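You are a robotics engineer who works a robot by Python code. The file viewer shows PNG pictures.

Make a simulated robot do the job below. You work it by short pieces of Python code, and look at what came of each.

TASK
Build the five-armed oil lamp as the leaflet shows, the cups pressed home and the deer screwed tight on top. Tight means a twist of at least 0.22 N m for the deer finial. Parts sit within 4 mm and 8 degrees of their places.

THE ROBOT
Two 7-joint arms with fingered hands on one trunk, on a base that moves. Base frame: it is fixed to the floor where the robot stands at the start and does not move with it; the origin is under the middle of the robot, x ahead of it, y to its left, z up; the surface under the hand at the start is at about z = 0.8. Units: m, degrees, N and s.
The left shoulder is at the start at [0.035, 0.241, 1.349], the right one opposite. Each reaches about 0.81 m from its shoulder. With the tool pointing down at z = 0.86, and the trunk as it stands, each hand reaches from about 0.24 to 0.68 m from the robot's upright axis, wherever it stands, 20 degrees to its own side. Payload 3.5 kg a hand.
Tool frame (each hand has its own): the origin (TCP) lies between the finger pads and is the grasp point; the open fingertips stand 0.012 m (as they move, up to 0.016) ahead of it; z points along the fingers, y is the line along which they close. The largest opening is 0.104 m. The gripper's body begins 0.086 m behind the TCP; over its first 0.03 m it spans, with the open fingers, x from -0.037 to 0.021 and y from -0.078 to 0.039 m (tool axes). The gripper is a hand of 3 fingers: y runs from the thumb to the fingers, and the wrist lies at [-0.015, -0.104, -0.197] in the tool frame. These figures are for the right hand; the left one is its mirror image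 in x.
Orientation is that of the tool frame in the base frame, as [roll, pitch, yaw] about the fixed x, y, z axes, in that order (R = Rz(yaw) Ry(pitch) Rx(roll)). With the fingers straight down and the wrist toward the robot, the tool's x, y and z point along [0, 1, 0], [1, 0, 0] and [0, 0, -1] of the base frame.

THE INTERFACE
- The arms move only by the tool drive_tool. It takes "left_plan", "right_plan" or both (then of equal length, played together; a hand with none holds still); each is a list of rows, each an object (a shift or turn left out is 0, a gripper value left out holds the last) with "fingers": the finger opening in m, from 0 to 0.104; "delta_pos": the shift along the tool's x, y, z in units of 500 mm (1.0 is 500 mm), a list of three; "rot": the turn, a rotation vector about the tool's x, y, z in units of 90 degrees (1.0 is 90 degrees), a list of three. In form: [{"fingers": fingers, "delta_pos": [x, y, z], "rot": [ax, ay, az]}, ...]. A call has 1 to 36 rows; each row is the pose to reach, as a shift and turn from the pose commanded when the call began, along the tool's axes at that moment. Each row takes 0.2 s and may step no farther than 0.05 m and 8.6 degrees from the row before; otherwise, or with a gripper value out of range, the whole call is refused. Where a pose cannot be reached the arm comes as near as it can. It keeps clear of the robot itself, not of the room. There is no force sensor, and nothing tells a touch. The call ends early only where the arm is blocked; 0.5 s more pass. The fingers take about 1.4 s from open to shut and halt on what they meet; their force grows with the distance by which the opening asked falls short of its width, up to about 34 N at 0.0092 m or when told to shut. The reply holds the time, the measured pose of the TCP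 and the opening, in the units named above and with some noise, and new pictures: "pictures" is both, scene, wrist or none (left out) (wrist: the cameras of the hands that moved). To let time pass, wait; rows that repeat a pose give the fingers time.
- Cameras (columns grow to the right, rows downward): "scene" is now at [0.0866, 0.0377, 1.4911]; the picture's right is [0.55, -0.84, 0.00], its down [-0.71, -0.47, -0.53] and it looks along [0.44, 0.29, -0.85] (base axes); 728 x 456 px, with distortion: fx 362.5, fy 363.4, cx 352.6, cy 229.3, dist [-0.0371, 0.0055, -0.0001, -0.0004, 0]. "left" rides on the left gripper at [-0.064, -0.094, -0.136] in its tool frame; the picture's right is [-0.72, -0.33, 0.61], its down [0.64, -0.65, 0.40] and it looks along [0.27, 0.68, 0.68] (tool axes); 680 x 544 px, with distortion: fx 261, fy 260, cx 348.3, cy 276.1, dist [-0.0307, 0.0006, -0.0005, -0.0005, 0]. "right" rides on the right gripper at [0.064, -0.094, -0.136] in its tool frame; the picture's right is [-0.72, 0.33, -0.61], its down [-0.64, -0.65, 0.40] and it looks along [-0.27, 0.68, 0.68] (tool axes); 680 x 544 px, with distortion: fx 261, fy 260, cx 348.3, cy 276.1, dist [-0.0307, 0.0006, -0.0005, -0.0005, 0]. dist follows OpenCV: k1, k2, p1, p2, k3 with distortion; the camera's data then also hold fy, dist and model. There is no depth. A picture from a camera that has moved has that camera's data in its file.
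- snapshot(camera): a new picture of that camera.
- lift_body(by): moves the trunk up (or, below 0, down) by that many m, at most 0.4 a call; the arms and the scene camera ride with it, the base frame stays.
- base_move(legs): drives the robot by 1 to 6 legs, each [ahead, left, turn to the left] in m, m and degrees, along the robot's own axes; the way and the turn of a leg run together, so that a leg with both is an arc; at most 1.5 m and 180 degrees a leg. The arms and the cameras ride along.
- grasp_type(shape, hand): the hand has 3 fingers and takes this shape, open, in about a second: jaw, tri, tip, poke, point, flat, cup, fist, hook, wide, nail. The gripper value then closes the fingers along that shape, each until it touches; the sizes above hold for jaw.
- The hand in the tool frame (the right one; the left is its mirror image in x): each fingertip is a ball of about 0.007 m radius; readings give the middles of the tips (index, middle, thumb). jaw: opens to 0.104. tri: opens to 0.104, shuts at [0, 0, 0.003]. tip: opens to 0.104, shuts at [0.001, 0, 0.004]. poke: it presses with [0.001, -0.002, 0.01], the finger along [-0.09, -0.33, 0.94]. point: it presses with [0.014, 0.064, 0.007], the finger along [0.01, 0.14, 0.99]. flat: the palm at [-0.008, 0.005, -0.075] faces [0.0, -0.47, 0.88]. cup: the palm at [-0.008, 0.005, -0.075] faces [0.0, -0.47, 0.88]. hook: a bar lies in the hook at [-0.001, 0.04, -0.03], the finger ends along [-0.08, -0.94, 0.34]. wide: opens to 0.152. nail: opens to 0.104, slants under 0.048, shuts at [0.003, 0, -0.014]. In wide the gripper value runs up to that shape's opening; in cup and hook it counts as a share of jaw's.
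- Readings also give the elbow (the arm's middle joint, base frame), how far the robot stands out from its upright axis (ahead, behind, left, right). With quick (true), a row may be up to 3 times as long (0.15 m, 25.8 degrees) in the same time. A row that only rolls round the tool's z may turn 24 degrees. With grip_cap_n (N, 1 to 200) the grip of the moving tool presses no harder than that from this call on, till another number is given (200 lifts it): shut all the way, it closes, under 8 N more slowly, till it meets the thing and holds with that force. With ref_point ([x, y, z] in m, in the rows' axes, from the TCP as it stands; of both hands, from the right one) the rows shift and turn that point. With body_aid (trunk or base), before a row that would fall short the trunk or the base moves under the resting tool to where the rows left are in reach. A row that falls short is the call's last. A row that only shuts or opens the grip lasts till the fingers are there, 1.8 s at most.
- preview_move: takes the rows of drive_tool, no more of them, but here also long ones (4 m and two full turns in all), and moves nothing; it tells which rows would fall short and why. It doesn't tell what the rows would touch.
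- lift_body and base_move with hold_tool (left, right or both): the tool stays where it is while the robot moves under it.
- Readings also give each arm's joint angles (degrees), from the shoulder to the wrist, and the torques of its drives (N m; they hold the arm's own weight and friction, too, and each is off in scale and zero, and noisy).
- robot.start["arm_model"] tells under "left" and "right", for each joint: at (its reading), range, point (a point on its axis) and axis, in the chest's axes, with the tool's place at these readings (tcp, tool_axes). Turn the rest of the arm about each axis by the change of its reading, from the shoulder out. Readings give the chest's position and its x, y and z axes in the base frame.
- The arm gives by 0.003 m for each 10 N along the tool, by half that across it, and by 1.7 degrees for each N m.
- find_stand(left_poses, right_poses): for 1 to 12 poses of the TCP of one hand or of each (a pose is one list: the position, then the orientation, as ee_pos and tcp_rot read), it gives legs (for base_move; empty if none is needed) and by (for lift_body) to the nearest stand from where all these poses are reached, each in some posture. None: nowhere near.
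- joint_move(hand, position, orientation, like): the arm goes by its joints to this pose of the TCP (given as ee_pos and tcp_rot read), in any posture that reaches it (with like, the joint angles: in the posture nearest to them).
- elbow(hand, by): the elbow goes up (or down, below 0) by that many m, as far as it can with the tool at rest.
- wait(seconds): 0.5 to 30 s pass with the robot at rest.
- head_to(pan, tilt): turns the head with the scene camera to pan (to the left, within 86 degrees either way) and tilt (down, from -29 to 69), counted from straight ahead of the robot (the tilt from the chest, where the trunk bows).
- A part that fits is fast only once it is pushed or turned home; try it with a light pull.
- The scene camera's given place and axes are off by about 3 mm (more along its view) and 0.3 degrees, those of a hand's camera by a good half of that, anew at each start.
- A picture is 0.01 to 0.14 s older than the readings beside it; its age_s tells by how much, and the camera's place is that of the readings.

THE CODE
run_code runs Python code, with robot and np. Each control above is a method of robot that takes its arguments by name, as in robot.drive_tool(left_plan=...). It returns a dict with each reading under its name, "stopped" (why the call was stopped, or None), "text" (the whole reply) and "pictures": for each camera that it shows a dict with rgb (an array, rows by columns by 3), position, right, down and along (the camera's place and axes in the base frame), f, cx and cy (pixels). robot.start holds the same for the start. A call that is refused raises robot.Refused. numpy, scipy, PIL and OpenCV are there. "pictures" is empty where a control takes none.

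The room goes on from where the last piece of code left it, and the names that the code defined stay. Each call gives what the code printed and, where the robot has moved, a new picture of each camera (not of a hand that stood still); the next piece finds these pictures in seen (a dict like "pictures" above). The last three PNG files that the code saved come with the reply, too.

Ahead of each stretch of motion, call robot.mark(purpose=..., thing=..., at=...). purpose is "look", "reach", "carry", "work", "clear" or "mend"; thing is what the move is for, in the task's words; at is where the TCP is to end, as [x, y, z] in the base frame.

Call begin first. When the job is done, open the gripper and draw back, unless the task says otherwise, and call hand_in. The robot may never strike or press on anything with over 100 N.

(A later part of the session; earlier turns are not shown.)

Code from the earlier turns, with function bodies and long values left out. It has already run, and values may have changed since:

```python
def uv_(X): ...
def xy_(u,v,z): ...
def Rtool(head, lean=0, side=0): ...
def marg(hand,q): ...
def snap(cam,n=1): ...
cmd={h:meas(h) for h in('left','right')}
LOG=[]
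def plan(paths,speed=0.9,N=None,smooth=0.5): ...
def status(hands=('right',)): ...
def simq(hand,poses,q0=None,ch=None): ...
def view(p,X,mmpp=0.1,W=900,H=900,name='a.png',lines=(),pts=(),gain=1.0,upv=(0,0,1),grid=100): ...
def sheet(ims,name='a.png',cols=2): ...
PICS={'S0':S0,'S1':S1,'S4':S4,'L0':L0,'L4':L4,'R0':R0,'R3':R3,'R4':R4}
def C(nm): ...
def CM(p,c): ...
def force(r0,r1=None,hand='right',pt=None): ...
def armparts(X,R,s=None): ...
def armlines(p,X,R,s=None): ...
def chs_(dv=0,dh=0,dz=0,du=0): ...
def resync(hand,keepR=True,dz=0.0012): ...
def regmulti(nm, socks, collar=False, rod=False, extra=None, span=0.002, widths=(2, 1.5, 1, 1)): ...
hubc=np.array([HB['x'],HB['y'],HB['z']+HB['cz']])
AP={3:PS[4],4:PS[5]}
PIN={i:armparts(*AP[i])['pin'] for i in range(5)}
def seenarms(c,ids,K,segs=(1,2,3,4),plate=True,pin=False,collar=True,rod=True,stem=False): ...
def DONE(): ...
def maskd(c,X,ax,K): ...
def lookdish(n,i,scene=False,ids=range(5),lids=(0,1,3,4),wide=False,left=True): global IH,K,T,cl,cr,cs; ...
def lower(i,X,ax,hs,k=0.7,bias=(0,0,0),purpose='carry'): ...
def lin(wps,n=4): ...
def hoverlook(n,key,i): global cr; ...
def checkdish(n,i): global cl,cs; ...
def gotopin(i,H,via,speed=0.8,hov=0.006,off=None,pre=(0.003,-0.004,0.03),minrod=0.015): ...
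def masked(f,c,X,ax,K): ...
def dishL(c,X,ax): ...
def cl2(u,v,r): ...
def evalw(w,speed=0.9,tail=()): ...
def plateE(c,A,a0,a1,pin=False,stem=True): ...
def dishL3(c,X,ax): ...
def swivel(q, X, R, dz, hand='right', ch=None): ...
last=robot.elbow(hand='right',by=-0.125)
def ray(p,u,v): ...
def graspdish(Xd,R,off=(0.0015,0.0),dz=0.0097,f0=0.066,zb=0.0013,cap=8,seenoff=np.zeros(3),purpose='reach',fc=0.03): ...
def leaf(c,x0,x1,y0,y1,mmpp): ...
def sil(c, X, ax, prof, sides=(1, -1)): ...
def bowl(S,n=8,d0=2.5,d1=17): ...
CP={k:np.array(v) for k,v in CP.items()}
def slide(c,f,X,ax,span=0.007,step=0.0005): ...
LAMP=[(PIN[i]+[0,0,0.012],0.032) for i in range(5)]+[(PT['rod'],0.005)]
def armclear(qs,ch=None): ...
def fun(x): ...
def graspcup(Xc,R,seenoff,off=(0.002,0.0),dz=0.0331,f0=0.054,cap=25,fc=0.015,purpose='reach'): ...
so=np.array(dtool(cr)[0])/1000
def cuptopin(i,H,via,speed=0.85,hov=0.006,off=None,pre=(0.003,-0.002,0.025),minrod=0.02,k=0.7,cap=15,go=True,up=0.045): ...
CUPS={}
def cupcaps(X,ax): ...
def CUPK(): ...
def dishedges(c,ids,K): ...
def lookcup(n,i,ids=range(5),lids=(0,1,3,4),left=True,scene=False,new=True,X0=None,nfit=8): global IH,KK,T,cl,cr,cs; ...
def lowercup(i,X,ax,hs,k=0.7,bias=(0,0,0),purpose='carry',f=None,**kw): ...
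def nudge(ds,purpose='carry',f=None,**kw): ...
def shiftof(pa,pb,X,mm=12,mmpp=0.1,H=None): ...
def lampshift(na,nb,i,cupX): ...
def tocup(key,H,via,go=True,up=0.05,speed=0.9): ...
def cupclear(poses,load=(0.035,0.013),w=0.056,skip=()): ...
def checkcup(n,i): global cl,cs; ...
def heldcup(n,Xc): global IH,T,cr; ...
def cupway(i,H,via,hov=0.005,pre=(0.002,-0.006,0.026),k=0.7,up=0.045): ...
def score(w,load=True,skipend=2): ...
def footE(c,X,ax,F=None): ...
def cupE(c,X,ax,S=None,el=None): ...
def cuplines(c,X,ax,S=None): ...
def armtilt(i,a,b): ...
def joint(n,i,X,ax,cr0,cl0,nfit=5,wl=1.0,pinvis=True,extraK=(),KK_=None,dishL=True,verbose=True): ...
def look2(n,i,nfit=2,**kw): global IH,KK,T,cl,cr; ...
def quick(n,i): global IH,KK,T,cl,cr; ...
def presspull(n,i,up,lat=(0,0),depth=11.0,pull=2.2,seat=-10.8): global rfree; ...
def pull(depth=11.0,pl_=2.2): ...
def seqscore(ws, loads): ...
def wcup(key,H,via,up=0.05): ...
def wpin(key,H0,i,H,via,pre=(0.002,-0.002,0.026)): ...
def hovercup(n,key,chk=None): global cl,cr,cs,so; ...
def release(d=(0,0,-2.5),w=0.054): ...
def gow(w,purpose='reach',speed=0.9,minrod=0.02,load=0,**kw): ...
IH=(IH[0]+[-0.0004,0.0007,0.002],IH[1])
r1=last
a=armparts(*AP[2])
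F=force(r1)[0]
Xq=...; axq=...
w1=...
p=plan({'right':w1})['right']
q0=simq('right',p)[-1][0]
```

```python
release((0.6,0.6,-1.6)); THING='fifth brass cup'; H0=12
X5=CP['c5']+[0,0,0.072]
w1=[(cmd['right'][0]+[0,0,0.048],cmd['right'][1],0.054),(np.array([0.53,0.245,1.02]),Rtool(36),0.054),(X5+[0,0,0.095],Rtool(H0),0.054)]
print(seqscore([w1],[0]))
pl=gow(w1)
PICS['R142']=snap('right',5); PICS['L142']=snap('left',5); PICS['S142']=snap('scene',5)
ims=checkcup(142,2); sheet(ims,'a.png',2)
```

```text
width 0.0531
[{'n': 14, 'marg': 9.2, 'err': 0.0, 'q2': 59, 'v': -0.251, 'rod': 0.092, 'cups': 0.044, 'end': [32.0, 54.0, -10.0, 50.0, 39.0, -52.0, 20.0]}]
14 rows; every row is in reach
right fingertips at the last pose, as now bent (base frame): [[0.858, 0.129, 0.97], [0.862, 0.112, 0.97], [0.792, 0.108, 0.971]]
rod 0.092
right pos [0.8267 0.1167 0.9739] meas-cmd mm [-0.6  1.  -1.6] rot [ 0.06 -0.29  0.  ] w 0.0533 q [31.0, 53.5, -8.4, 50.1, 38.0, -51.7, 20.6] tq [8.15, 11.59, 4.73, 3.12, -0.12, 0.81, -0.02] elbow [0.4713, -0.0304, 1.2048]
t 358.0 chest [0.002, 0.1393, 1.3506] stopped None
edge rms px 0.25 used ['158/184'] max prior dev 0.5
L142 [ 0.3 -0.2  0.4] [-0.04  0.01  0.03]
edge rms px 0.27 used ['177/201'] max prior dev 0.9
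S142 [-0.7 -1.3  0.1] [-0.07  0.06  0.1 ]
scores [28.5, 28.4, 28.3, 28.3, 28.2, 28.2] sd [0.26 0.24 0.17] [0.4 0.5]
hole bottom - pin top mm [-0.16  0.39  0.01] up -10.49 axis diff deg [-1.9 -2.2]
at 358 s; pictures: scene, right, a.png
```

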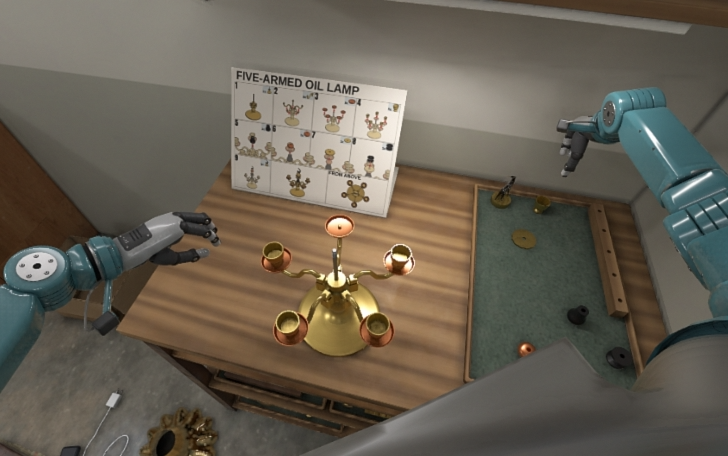

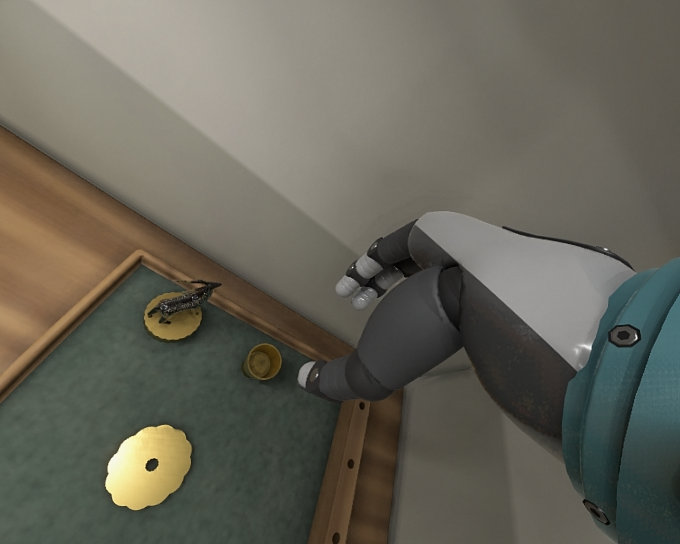

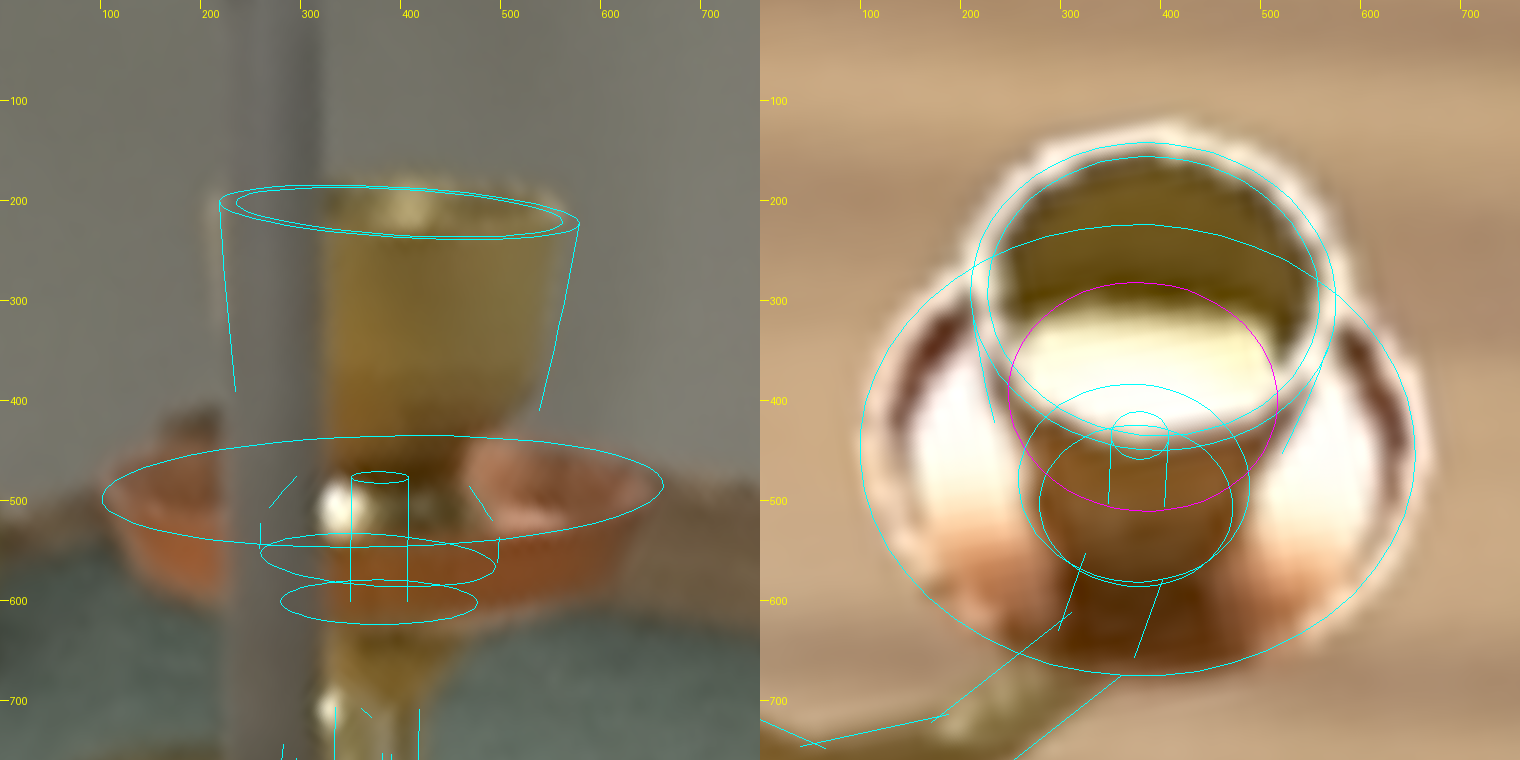

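```python
CUPS[2]=(PIN[2]-armparts(*AP[2])['ax']*0.0106,armparts(*AP[2])['ax'])
robot.mark(purpose='reach',thing=THING,at=X5.tolist())
last=robot.lift_body(by=-0.095,hold_tool='left'); print(last['text'][:900]); resync('right'); status(('right','left'))
Xc=hovercup(143,'c5')
```

```text
time: 360.0
left_ee_pos: [0.2377, 0.5868, 0.9968]
left_tcp_rot: [145.3, 0.0, 75.9]
left_width: 0.0115
left_shape: jaw
left_fingertips: [[-0.0059, 0.013, 0.0042], [0.0108, 0.0132, 0.0036], [0.0, -0.0144, 0.0027]]
left_joint angles: [45.3, 39.0, -46.4, 95.3, 101.5, -39.8, -50.5]
left_joint torques: [12.86, 4.32, 5.14, 3.26, 0.51, 0.44, 0.0]
left_elbow: [-0.2133, 0.5524, 1.0757]
right_ee_pos: [0.8268, 0.1162, 0.879]
right_tcp_rot: [-179.8, 0.2, 101.9]
right_width: 0.0533
right_shape: jaw
right_fingertips: [[0.0061, 0.0342, 0.0045], [-0.0107, 0.0344, 0.0039], [0.0002, -0.0341, 0.002]]
right_joint angles: [27.3, 51.6, 3.5, 56.1, 33.9, -56.1, 17.9]
right_joint torques: [7.54, 11.99, 4.87, 3.64, -0.1, 0.71, -0.11]
right_elbow: [0.4697, -0.0271, 1.0879]
trunk travel left (down, up): [-0.349, 0.405]
robot x, y, heading: [-0.0053, 0.127, 54.6]
stands out: [0.546, 0.24, 0.492, 0.746]
chest position
right meas [0.8271 0.1172 0.8792] R-cmd [-0.14  0.18 -0.05]
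right pos [0.8268 0.1162 0.879 ] meas-cmd mm [-0.3 -1.  -1.4] rot [-0.24  0.15 -0.1 ] w 0.0533 q [27.3, 51.6, 3.5, 56.1, 33.9, -56.1, 17.9] tq [7.54, 11.99, 4.87, 3.64, -0.1, 0.71, -0.11] elbow [0.4697, -0.0271, 1.0879]
left pos [0.2377 0.5868 0.9968] meas-cmd mm [ 1.2 -1.   0.4] rot [ 0.07  0.29 -0.1 ] w 0.0115 q [45.3, 39.0, -46.4, 95.3, 101.5, -39.8, -50.5] tq [12.86, 4.32, 5.14, 3.26, 0.51, 0.44, 0.0] elbow [-0.2133, 0.5524, 1.0757]
t 360.0 chest [0.0139, 0.1545, 1.253] stopped None
scores [33.9, 33.8, 33.8, 33.8, 33.8, 33.8] sd [0.23 0.12 0.38] [0.1 0.1]
[0.8288 0.1177 0.8094] [1.5588 1.9237 0.9417] (array([ 0. ,  0. , -1.2]), array([-0.14,  0.18, -0.05]))
at 360 s; pictures: scene, right, a.png
```

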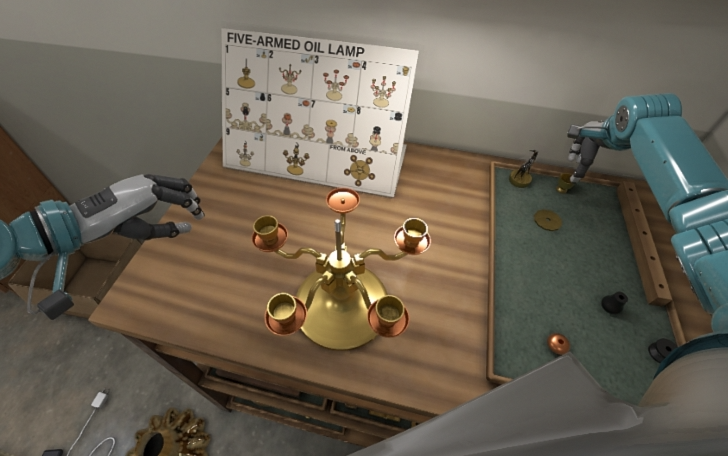

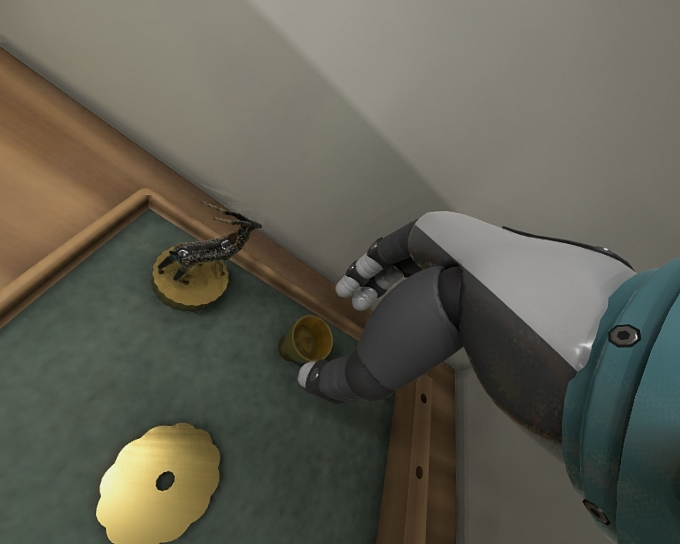

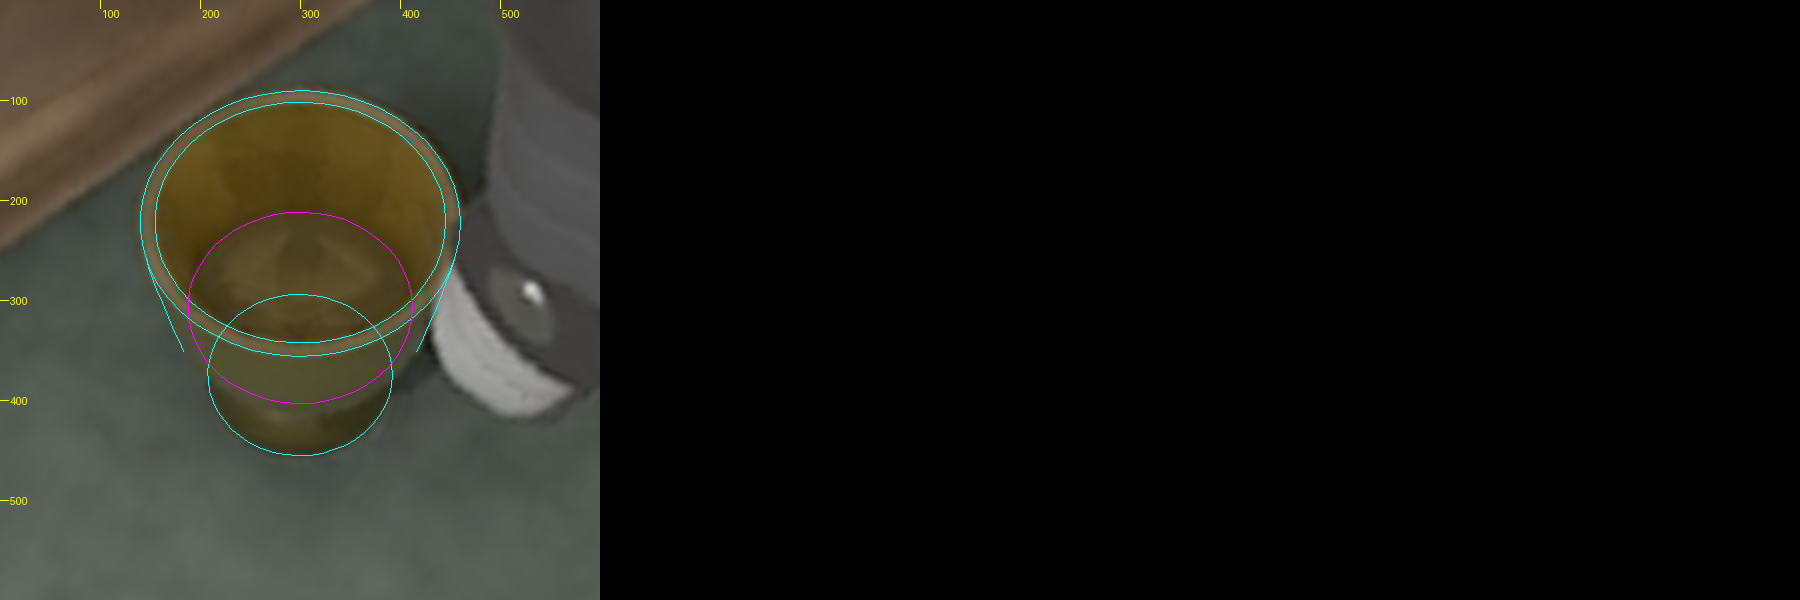

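```python
graspcup(Xc,Rtool(H0),so,off=(0.0022,0.0003),cap=20)
heldcup(144,Xc)
IH=(IH[0]+[-0.0004,0.0005,0.0015],IH[1])
```

```text
right pos [0.8287 0.1171 0.842 ] meas-cmd mm [ 0.1 -2.8 -1.7] rot [ 0.12 -0.08 -0.1 ] w 0.0268 q [29.8, 48.4, 1.9, 48.1, 32.9, -49.3, 15.3] tq [8.46, 11.72, 4.27, 3.54, 0.01, 0.82, -0.07] elbow [0.4676, -0.0094, 1.0827]
t 362.3 chest [0.0139, 0.1544, 1.2531] stopped None
[[0.0059, 0.0174, 0.0029], [-0.0108, 0.0213, 0.0037], [0.0016, -0.0192, 0.0022]] [-0.7345 -0.9476  0.9529]
(array([-0.2, -1.1, -2. ]), array([ 0.16, -0.05, -0.  ]))
scores [25.5, 22.0, 18.5, 17.8, 17.7, 17.7, 16.6, 16.3] sd [0.57 0.23 0.77] [0.4 0.4]
[0.8296 0.1165 0.8093] [ 0.74   -1.151  -0.1774] [ 0.6226 -2.5031]
in hand [-2.6  0.5 32.4] [-2.4  0.2]
at 362 s; pictures: scene, right, a.png
```

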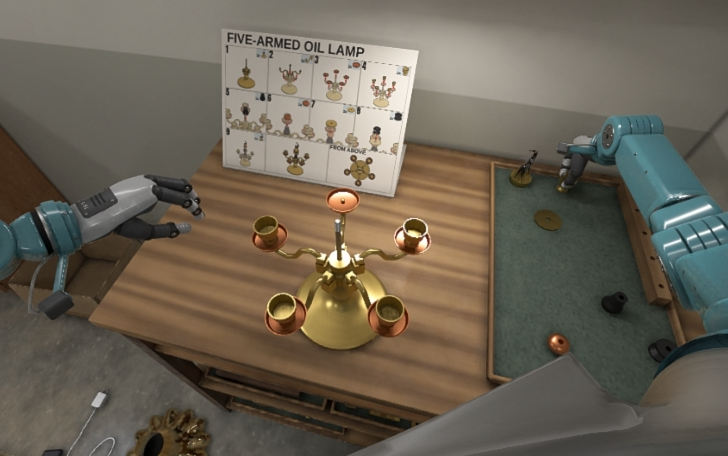

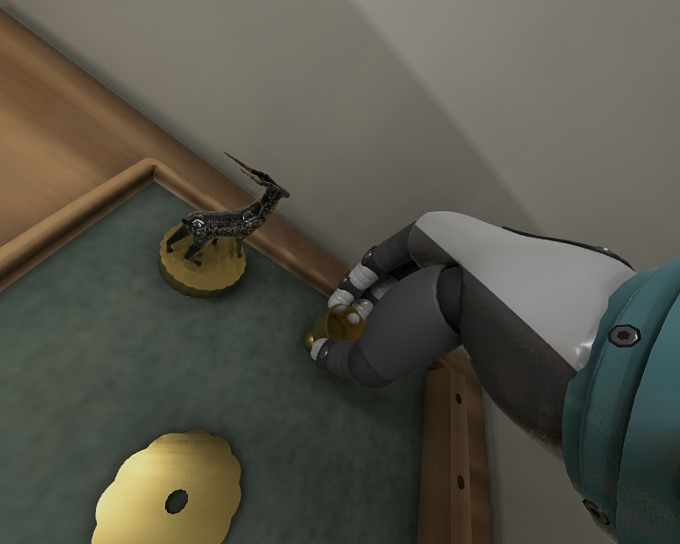

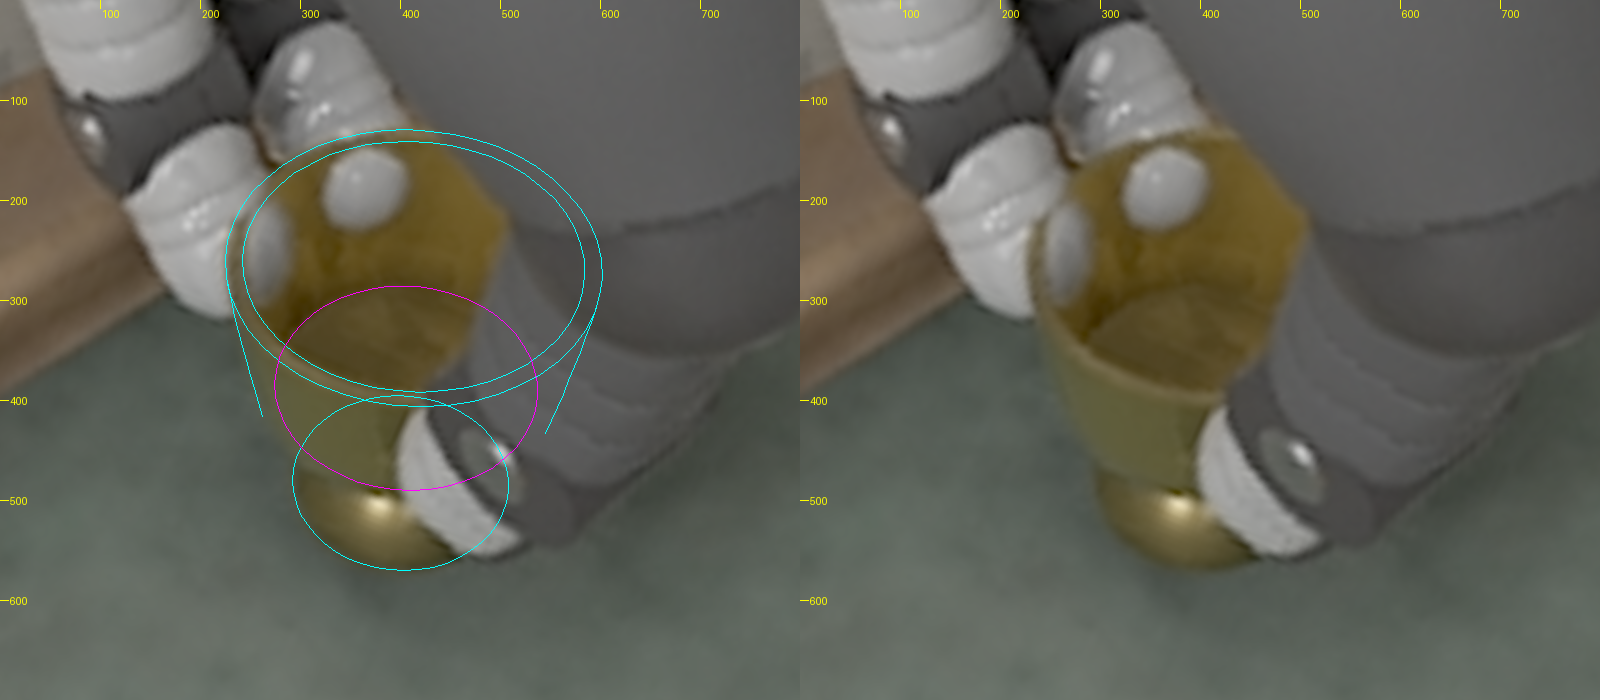

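```python
qs0=np.array([20,20,-35,115,5,-88,45.])
for dz in(0,0.03,0.06):
    ch=chs_(dz=dz); print('dz',dz)
    for H in(30,50,70,90,110,130):
        o=[]
        for z in(0.975,1.03,1.08):
            ps=lin([(np.array([0.42,0.44,1.0]),Rtool(60)),(np.array([0.3238,0.3856,z]),Rtool(H))],8); qq=simq('right',ps,qs0,ch); o.append('z%.2f m%.0f e%.0f %s'%(z,marg('right',qq[-1][0]),qq[-1][1]*1000,qq[-1][0].round(0).astype(int).tolist()))
        print('  H',H,' | '.join(o))
    for nm,X,H in(('disc',[0.719,0.1204,0.818],15),('cone',[0.577,-0.03,0.825],10),('spool',xy_(0.463,-0.283,0.825),5)):
        ps=lin([(np.array([0.6,0.12,0.9]),Rtool(25)),(np.array(X),Rtool(H))],8); qq=simq('right',ps,np.array([-15,45,0,100,15,-50,50.]),ch); print('  ',nm,'m%.0f e%.0f'%(marg('right',qq[-1][0]),qq[-1][1]*1000),qq[-1][0].round(0),uv_(qq[-1][2]))
print([j['range'] for j in robot.start['arm_model']['right']['joints']] if 'joints' in robot.start['arm_model']['right'] else robot.start['arm_model']['right'])
```

```text
dz 0
  H 30 z0.97 m11 e0 [16, 11, -42, 117, -16, -104, 61] | z1.03 m0 e0 [23, 11, -42, 123, -14, -115, 59] | z1.08 m1 e0 [16, -11, -27, 126, -35, -114, 30]
  H 50 z0.97 m22 e0 [16, 19, -41, 121, -4, -93, 48] | z1.03 m11 e0 [22, 18, -40, 127, 0, -104, 47] | z1.08 m1 e0 [29, 16, -39, 131, 4, -114, 46]
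  H 70 z0.97 m22 e0 [17, 27, -40, 122, 12, -82, 33] | z1.03 m16 e0 [23, 26, -37, 128, 16, -93, 33] | z1.08 m12 e0 [29, 24, -35, 132, 21, -103, 34]
  H 90 z0.97 m25 e0 [20, 33, -39, 119, 29, -72, 15] | z1.03 m19 e0 [25, 32, -36, 125, 34, -83, 16] | z1.08 m15 e0 [31, 30, -33, 129, 38, -92, 18]
  H 110 z0.97 m31 e0 [26, 36, -41, 113, 49, -67, -8] | z1.03 m25 e0 [30, 36, -37, 119, 52, -76, -4] | z1.08 m21 e0 [34, 34, -33, 123, 55, -85, -1]
  H 130 z0.97 m38 e0 [32, 37, -44, 106, 66, -69, -32] | z1.03 m33 e0 [35, 37, -39, 111, 68, -77, -27] | z1.08 m30 e0 [40, 35, -36, 114, 71, -84, -23]
   disc m57 e0 [  9.  44.  -8.  59.  25. -36.  38.] [ 0.3677 -0.1896  1.1337]
   cone m24 e0 [-42.  39.  19.  97.  12. -36.  57.] [ 0.2037 -0.2944  1.1661]
   spool m10 e0 [-56.  31.  26.  98.  11. -27.  58.] [ 0.1399 -0.3055  1.1946]
dz 0.03
  H 30 z0.97 m17 e0 [13, 11, -42, 113, -18, -98, 62] | z1.03 m6 e0 [19, 11, -42, 120, -16, -109, 60] | z1.08 m0 e0 [19, 2, -35, 124, -23, -115, 46]
  H 50 z0.97 m27 e0 [13, 19, -41, 117, -6, -87, 49] | z1.03 m17 e0 [18, 19, -41, 124, -2, -98, 47] | z1.08 m7 e0 [24, 17, -39, 129, 1, -108, 46]
  H 70 z0.97 m26 e0 [15, 27, -41, 118, 9, -76, 33] | z1.03 m19 e0 [19, 26, -39, 125, 14, -87, 33] | z1.08 m14 e0 [25, 25, -37, 130, 18, -97, 34]
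  H 90 z0.97 m29 e0 [19, 33, -42, 115, 28, -67, 15] | z1.03 m22 e0 [23, 33, -39, 122, 31, -77, 16] | z1.08 m17 e0 [28, 32, -36, 127, 36, -86, 18]
  H 110 z0.97 m35 e0 [25, 37, -45, 109, 48, -61, -9] | z1.03 m28 e0 [28, 37, -40, 116, 50, -70, -5] | z1.08 m23 e0 [32, 36, -37, 121, 54, -79, -2]
  H 130 z0.97 m42 e0 [32, 37, -48, 102, 66, -63, -35] | z1.03 m36 e0 [35, 38, -44, 108, 67, -71, -29] | z1.08 m31 e0 [38, 37, -40, 113, 70, -78, -25]
   disc m46 e0 [ 13.  41. -11.  48.  25. -30.  35.] [ 0.3754 -0.1674  1.1569]
   cone m29 e0 [-37.  37.  15.  90.   9. -32.  57.] [ 0.209  -0.2814  1.1802]
   spool m15 e0 [-51.  31.  23.  91.   7. -24.  59.] [ 0.1482 -0.2953  1.2062]
dz 0.06
  H 30 z0.97 m23 e0 [11, 10, -41, 108, -20, -92, 63] | z1.03 m12 e0 [15, 11, -41, 116, -18, -103, 60] | z1.08 m3 e0 [21, 10, -41, 122, -15, -112, 58]
  H 50 z0.97 m32 e0 [11, 19, -41, 112, -8, -81, 49] | z1.03 m23 e0 [15, 19, -41, 120, -5, -92, 48] | z1.08 m13 e0 [20, 18, -40, 126, -1, -102, 47]
  H 70 z0.97 m31 e0 [13, 26, -42, 113, 7, -71, 34] | z1.03 m23 e0 [17, 27, -40, 121, 11, -81, 34] | z1.08 m17 e0 [22, 26, -38, 127, 15, -91, 34]
  H 90 z0.97 m33 e0 [18, 33, -44, 111, 26, -61, 14] | z1.03 m25 e0 [21, 34, -41, 119, 29, -71, 16] | z1.08 m20 e0 [25, 33, -38, 124, 33, -80, 17]
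  H 110 z0.97 m39 e0 [25, 37, -48, 105, 47, -56, -10] | z1.03 m31 e0 [27, 38, -44, 113, 49, -65, -6] | z1.08 m26 e0 [31, 38, -40, 118, 52, -73, -3]
  H 130 z0.97 m47 e0 [32, 37, -52, 97, 67, -58, -37] | z1.03 m39 e0 [34, 38, -48, 105, 67, -66, -32] | z1.08 m34 e0 [37, 39, -44, 110, 69, -73, -27]
   disc m30 e0 [ 21.  37. -16.  32.  30. -21.  28.] [ 0.392  -0.1349  1.1861]
   cone m34 e0 [-32.  35.  12.  82.   7. -28.  57.] [ 0.2153 -0.266   1.1941]
   spool m21 e0 [-45.  30.  20.  84.   5. -20.  60.] [ 0.1571 -0.2823  1.2169]
{'at': [22.61, -3.91, -30.8, 128.32, -13.0, -115.11, 23.33], 'range': [[-66.0, 170.0], [-23.0, 147.0], [-147.0, 147.0], [2.0, 144.0], [-164.0, 164.0], [-115.0, 115.0], [-172.0, 172.0]], 'point': [[0.02, -0.1735, 0.0], [0.02, -0.2405, 0.0], [0.0547, -0.2344, -0.0833], [0.1581, -0.2053, -0.2674], [0.2139, -0.1627, -0.2054], [0.2847, -0.0948, -0.0435], [0.3195, -0.0948, -0.086]], 'axis': [[0.0, -1.0, 0.0], [-0.9231, 0.0, -0.3845], [0.3836, 0.0681, -0.921], [0.4952, -0.857, 0.1428], [0.3737, 0.3585, 0.8554], [0.3061, -0.9183, 0.2512], [0.6343, 0.0, -0.7731]], 'slides': [False, False, False, False, False, False, False], 'tcp': [0.3972, -0.0798, -0.2363], 'tool_axes': [[0.0001, 1.0, 0.0], [0.9991, -0.0001, 0.0413], [0.0413, 0.0, -0.9991]]}
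at 362 s; pictures: none, as the robot has not moved
```

```python
robot.mark(purpose='carry',thing=THING,at=(cmd['right'][0]+[0,0,0.125]).tolist())
last=robot.lift_body(by=0.125,hold_tool='left'); print(last['stopped']); resync('right',dz=0.002); status(('right','left')); print(last['right_fingertips'])
PICS['L145']=snap('left',8); PICS['S145']=snap('scene',5); PICS['R145']=snap('right',4)
K2=DONE()+CUPK(); cl=regmulti('L145',(),extra=seenarms(CM(PICS['L145'],'L'),(0,1,3,4),K2),span=0.003)
via=[((0.68,0.24,1.0),Rtool(28)),((0.52,0.385,1.035),Rtool(52))]
w=cupway(1,62,via,up=0.0)[1:]; print(score(w))
sheet([view(cl,hubc,0.3,1100,800,None,gain=1.3,lines=sum([armlines(cl,*AP[i]) for i in range(5)],[]))['im']],'a.png',1)
```

```text
None
right meas [0.8283 0.1191 0.9657] R-cmd [ 0.08 -0.06  0.01]
right pos [0.8285 0.1188 0.9668] meas-cmd mm [ 0.2 -0.3 -0.9] rot [ 0.12 -0.08 -0.1 ] w 0.0252 q [36.0, 43.8, 5.0, 37.4, 26.4, -47.3, 8.7] tq [9.23, 11.11, 3.23, 4.28, 0.06, 0.76, -0.03] elbow [0.4649, 0.0062, 1.2181]
left pos [0.2372 0.5877 0.9958] meas-cmd mm [ 0.7 -0.1 -0.6] rot [-0.07  0.12 -0.2 ] w 0.0115 q [34.9, 25.7, -42.5, 68.6, 111.6, -44.5, -81.9] tq [13.26, 3.2, 3.37, 4.0, 0.52, 0.2, 0.04] elbow [-0.1764, 0.4931, 1.1549]
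t 364.9 chest [0.0007, 0.1354, 1.3798] stopped None
[[0.0064, 0.0174, 0.0045], [-0.011, 0.0208, 0.0041], [-0.0005, -0.0199, 0.0038]]
edge rms px 0.24 used ['155/181'] max prior dev 0.9
L145 [-0.7  0.9  1.2] [-0.11 -0.09  0.04]
{'n': 15, 'marg': np.float64(33.0), 'q2': 44, 'v': np.float64(-0.163), 'rod': np.float64(0.068), 'cups': np.float64(0.029), 'end': array([ 25.,  17., -27.,  98.,  12., -78.,  22.])}
at 365 s; pictures: scene, right, a.png
```

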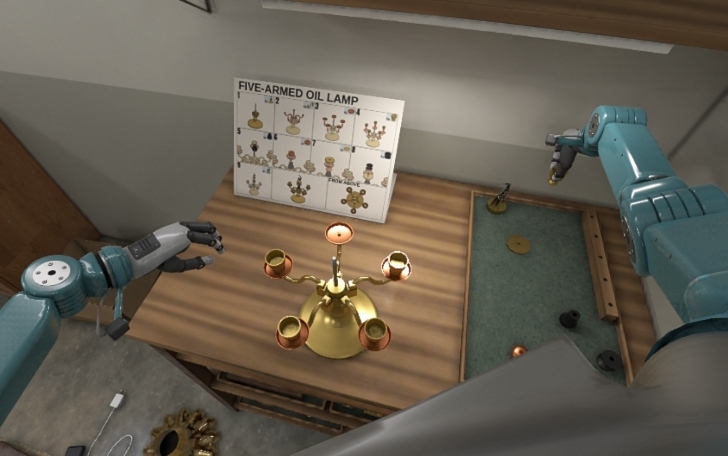

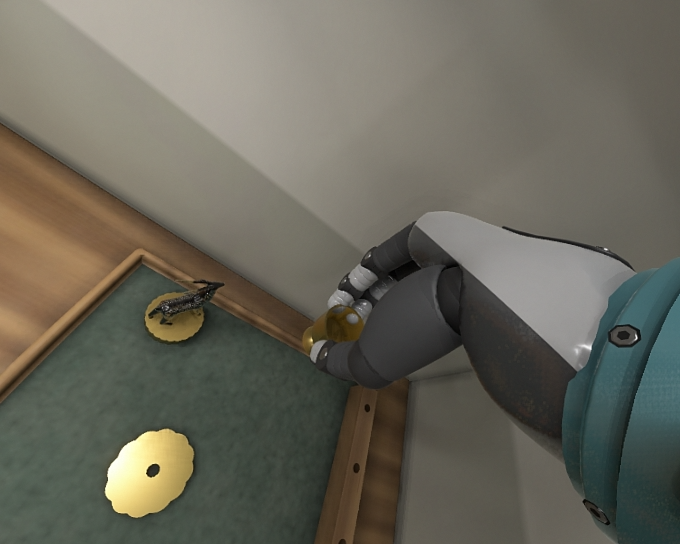

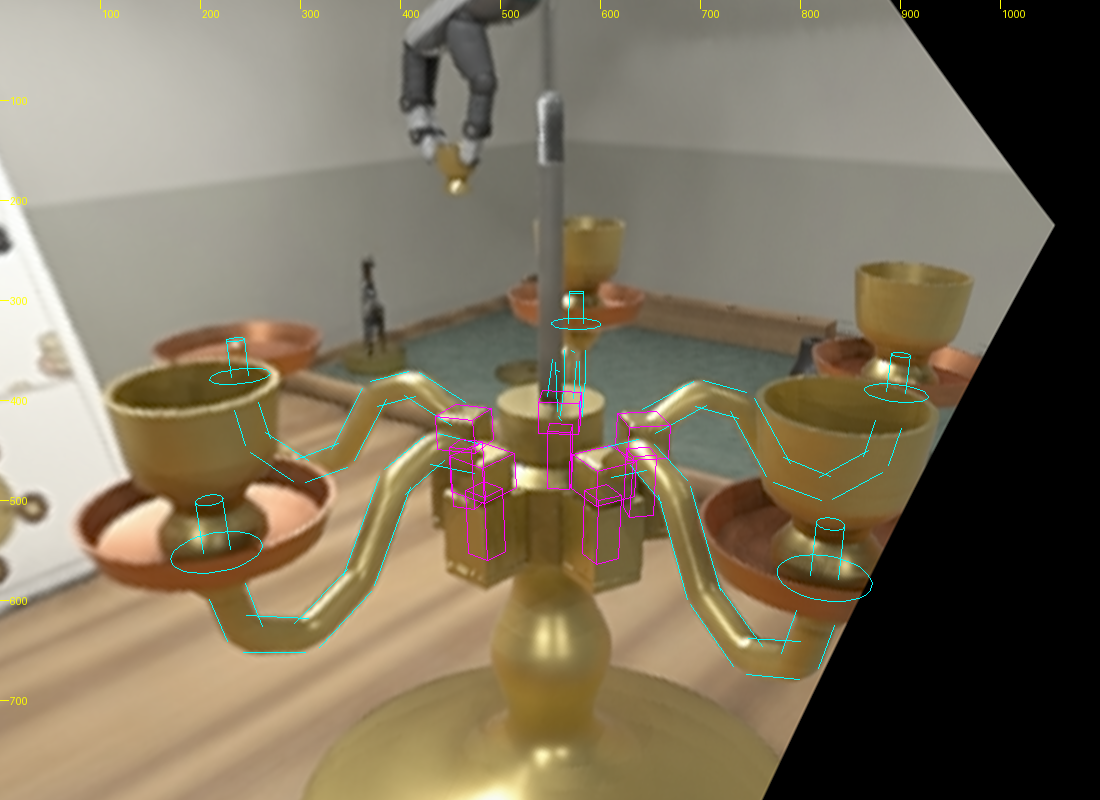

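```python
LB='L145'
def CL(p):
    q=dict(C(LB)); q['rgb']=p['rgb']; q['f32']=p.get('f32'); q.pop('sq',None); return q
OFF=np.array([0.0005,0.0015,-0.003])
w=cupway(1,62,via,hov=0.003,pre=(0.002,-0.002,0.026),up=0.0)[1:]
pl=gow(w,'carry',speed=0.85,load=0.02,grip_cap_n=20); print(last['right_fingertips'])
Xq,axq=look2(146,1)
```

```text
15 rows; every row is in reach
right fingertips at the last pose, as now bent (base frame): [[0.422, 0.463, 0.989], [0.438, 0.458, 0.99], [0.409, 0.427, 0.991]]
rod 0.058
right pos [0.4187 0.4442 0.9946] meas-cmd mm [-0.6 -1.4 -0.4] rot [ 0.16 -0.04 -0.26] w 0.0242 q [24.4, 16.0, -26.5, 98.3, 11.5, -77.8, 21.3] tq [9.48, 1.56, 3.98, 4.48, -0.1, 0.87, -0.06] elbow [0.3444, 0.0853, 1.1207]
t 368.4 chest [0.0006, 0.1354, 1.3798] stopped None
[[0.0064, 0.0165, 0.0036], [-0.0103, 0.0193, 0.004], [0.0, -0.0188, 0.0029]]
edge rms px 0.29 used ['148/187'] max prior dev 1.2
R146 [-0.2  0.   1.8] [ 0.04 -0.06  0.14]
edge rms px 0.27 used ['167/186'] max prior dev 0.5
L146 [-0.3 -0.4 -0.1] [-0.03 -0.01 -0.01]
by hand: hole bottom - pin top mm [ 0.38  0.3  -0.02] up 3.44 axis diff deg [ 0.1 -0.9]
scores [38.4, 38.4, 38.4, 38.3, 35.2, 33.5] sd [0.13 0.15 0.11] [0.2 0.3]
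hole bottom - pin top mm [ 0.85 -0.05 -0.03] up 3.22 axis diff deg [ 0.  -1.1]
score 33.70 cup-pin [ 0.94 -0.37] up 3.07 tilt [ 0.  -1.3] pin moved [-0.16  0.22  0.08] dish [-0.26  0.64 -0.26]
score 33.70 cup-pin [ 0.92 -0.4 ] up 3.09 tilt [ 0.1 -1.3] pin moved [-0.17  0.23  0.08] dish [-0.24  0.61 -0.24]
sd [0.18 0.17 0.16] camR [-0.3  0.7 -0.1] [0.16 0.07 0.13]
seen-cmd (array([ 0.9,  1.4, -2.8]), array([ 0.5 ,  0.11, -0.27])) in hand [-3.7  0.8 34.1] [-2.4 -0. ]
at 368 s; pictures: scene, right, a.png
```

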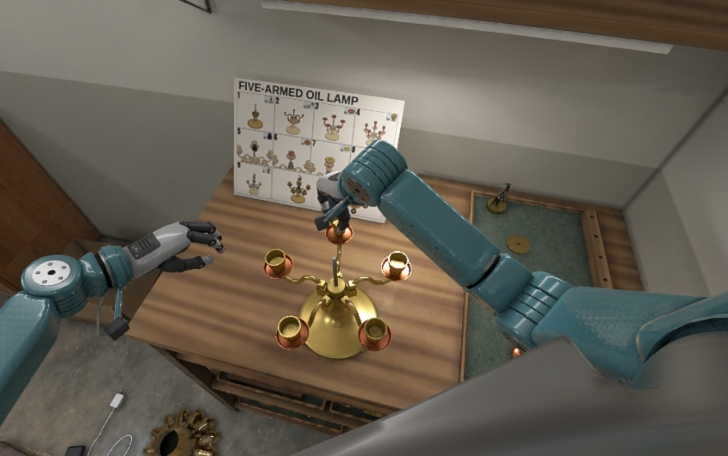

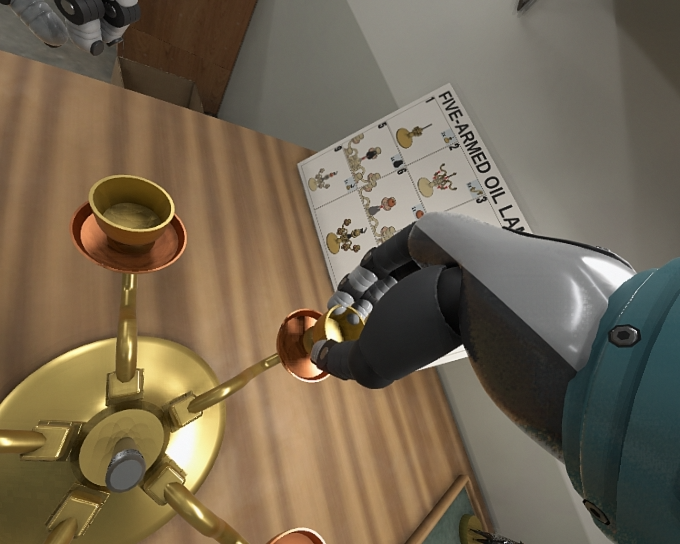

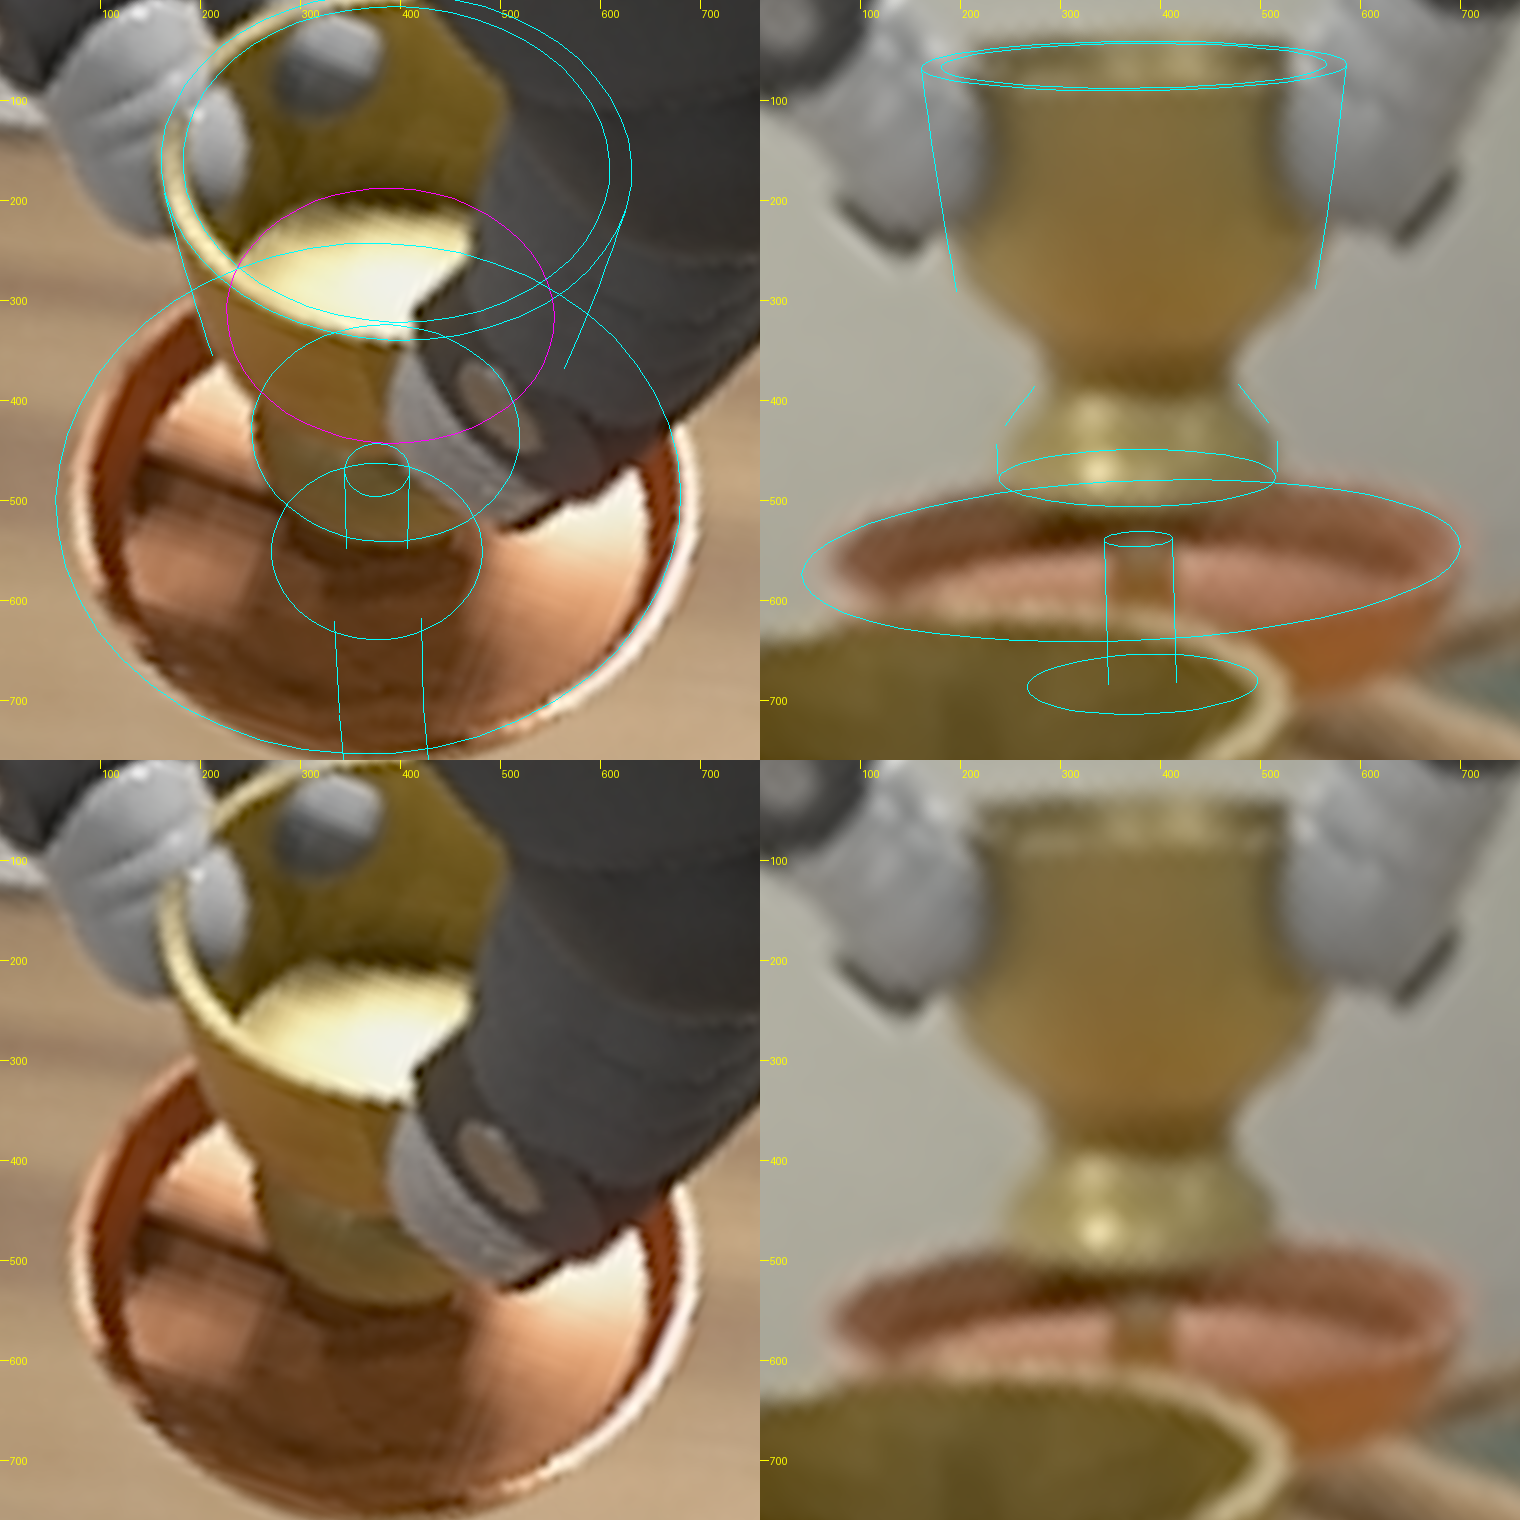

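```python
a=armparts(*AP[1]); Xq=a['pin']+a['ax']*0.0031+[0.0006,0.0005,0]
rfree=last
lowercup(1,Xq,axq,[1.8,-0.6,-3.0,-4.9])
Xq,axq=quick(147,1)
```

```text
right pos [0.4201 0.4438 0.9877] meas-cmd mm [ 1.7 -1.7  0.7] rot [-0.09  0.12  0.29] w 0.0242 q [24.7, 15.8, -26.8, 96.9, 11.9, -77.6, 20.7] tq [9.99, 0.76, 3.78, 4.08, -0.08, 0.85, -0.12] elbow [0.3482, 0.0859, 1.1179]
t 369.5 chest [0.0006, 0.1354, 1.3798] stopped None
force [-0.023  -0.21    0.6256] [[0.0064, 0.0165, 0.0036], [-0.0103, 0.0193, 0.004], [0.0, -0.0188, 0.0029]]
edge rms px 0.30 used ['153/188'] max prior dev 1.5
R147 [-0.4  0.4  2.2] [ 0.04 -0.03  0.15]
edge rms px 0.26 used ['134/150'] max prior dev 0.6
L147 [-0.2 -0.4  0.1] [ 0.01 -0.02 -0.01]
by hand: hole bottom - pin top mm [ 0.95 -1.28 -0.01] up -3.48 axis diff deg [0.2 0.1]
scores [37.3, 37.2, 37.1, 37.0, 37.0, 36.9, 36.8, 34.4] sd [0.14 0.15 0.12] [0.2 0.4]
hole bottom - pin top mm [ 0.37 -1.24  0.01] up -3.04 axis diff deg [0.4 0.2]
seen-cmd (array([ 1.7,  1.2, -1.4]), array([0.04, 0.32, 0.19])) in hand [-3.2  0.6 33.6] [-2.5  0.2]
at 369 s; pictures: scene, right, a.png
```

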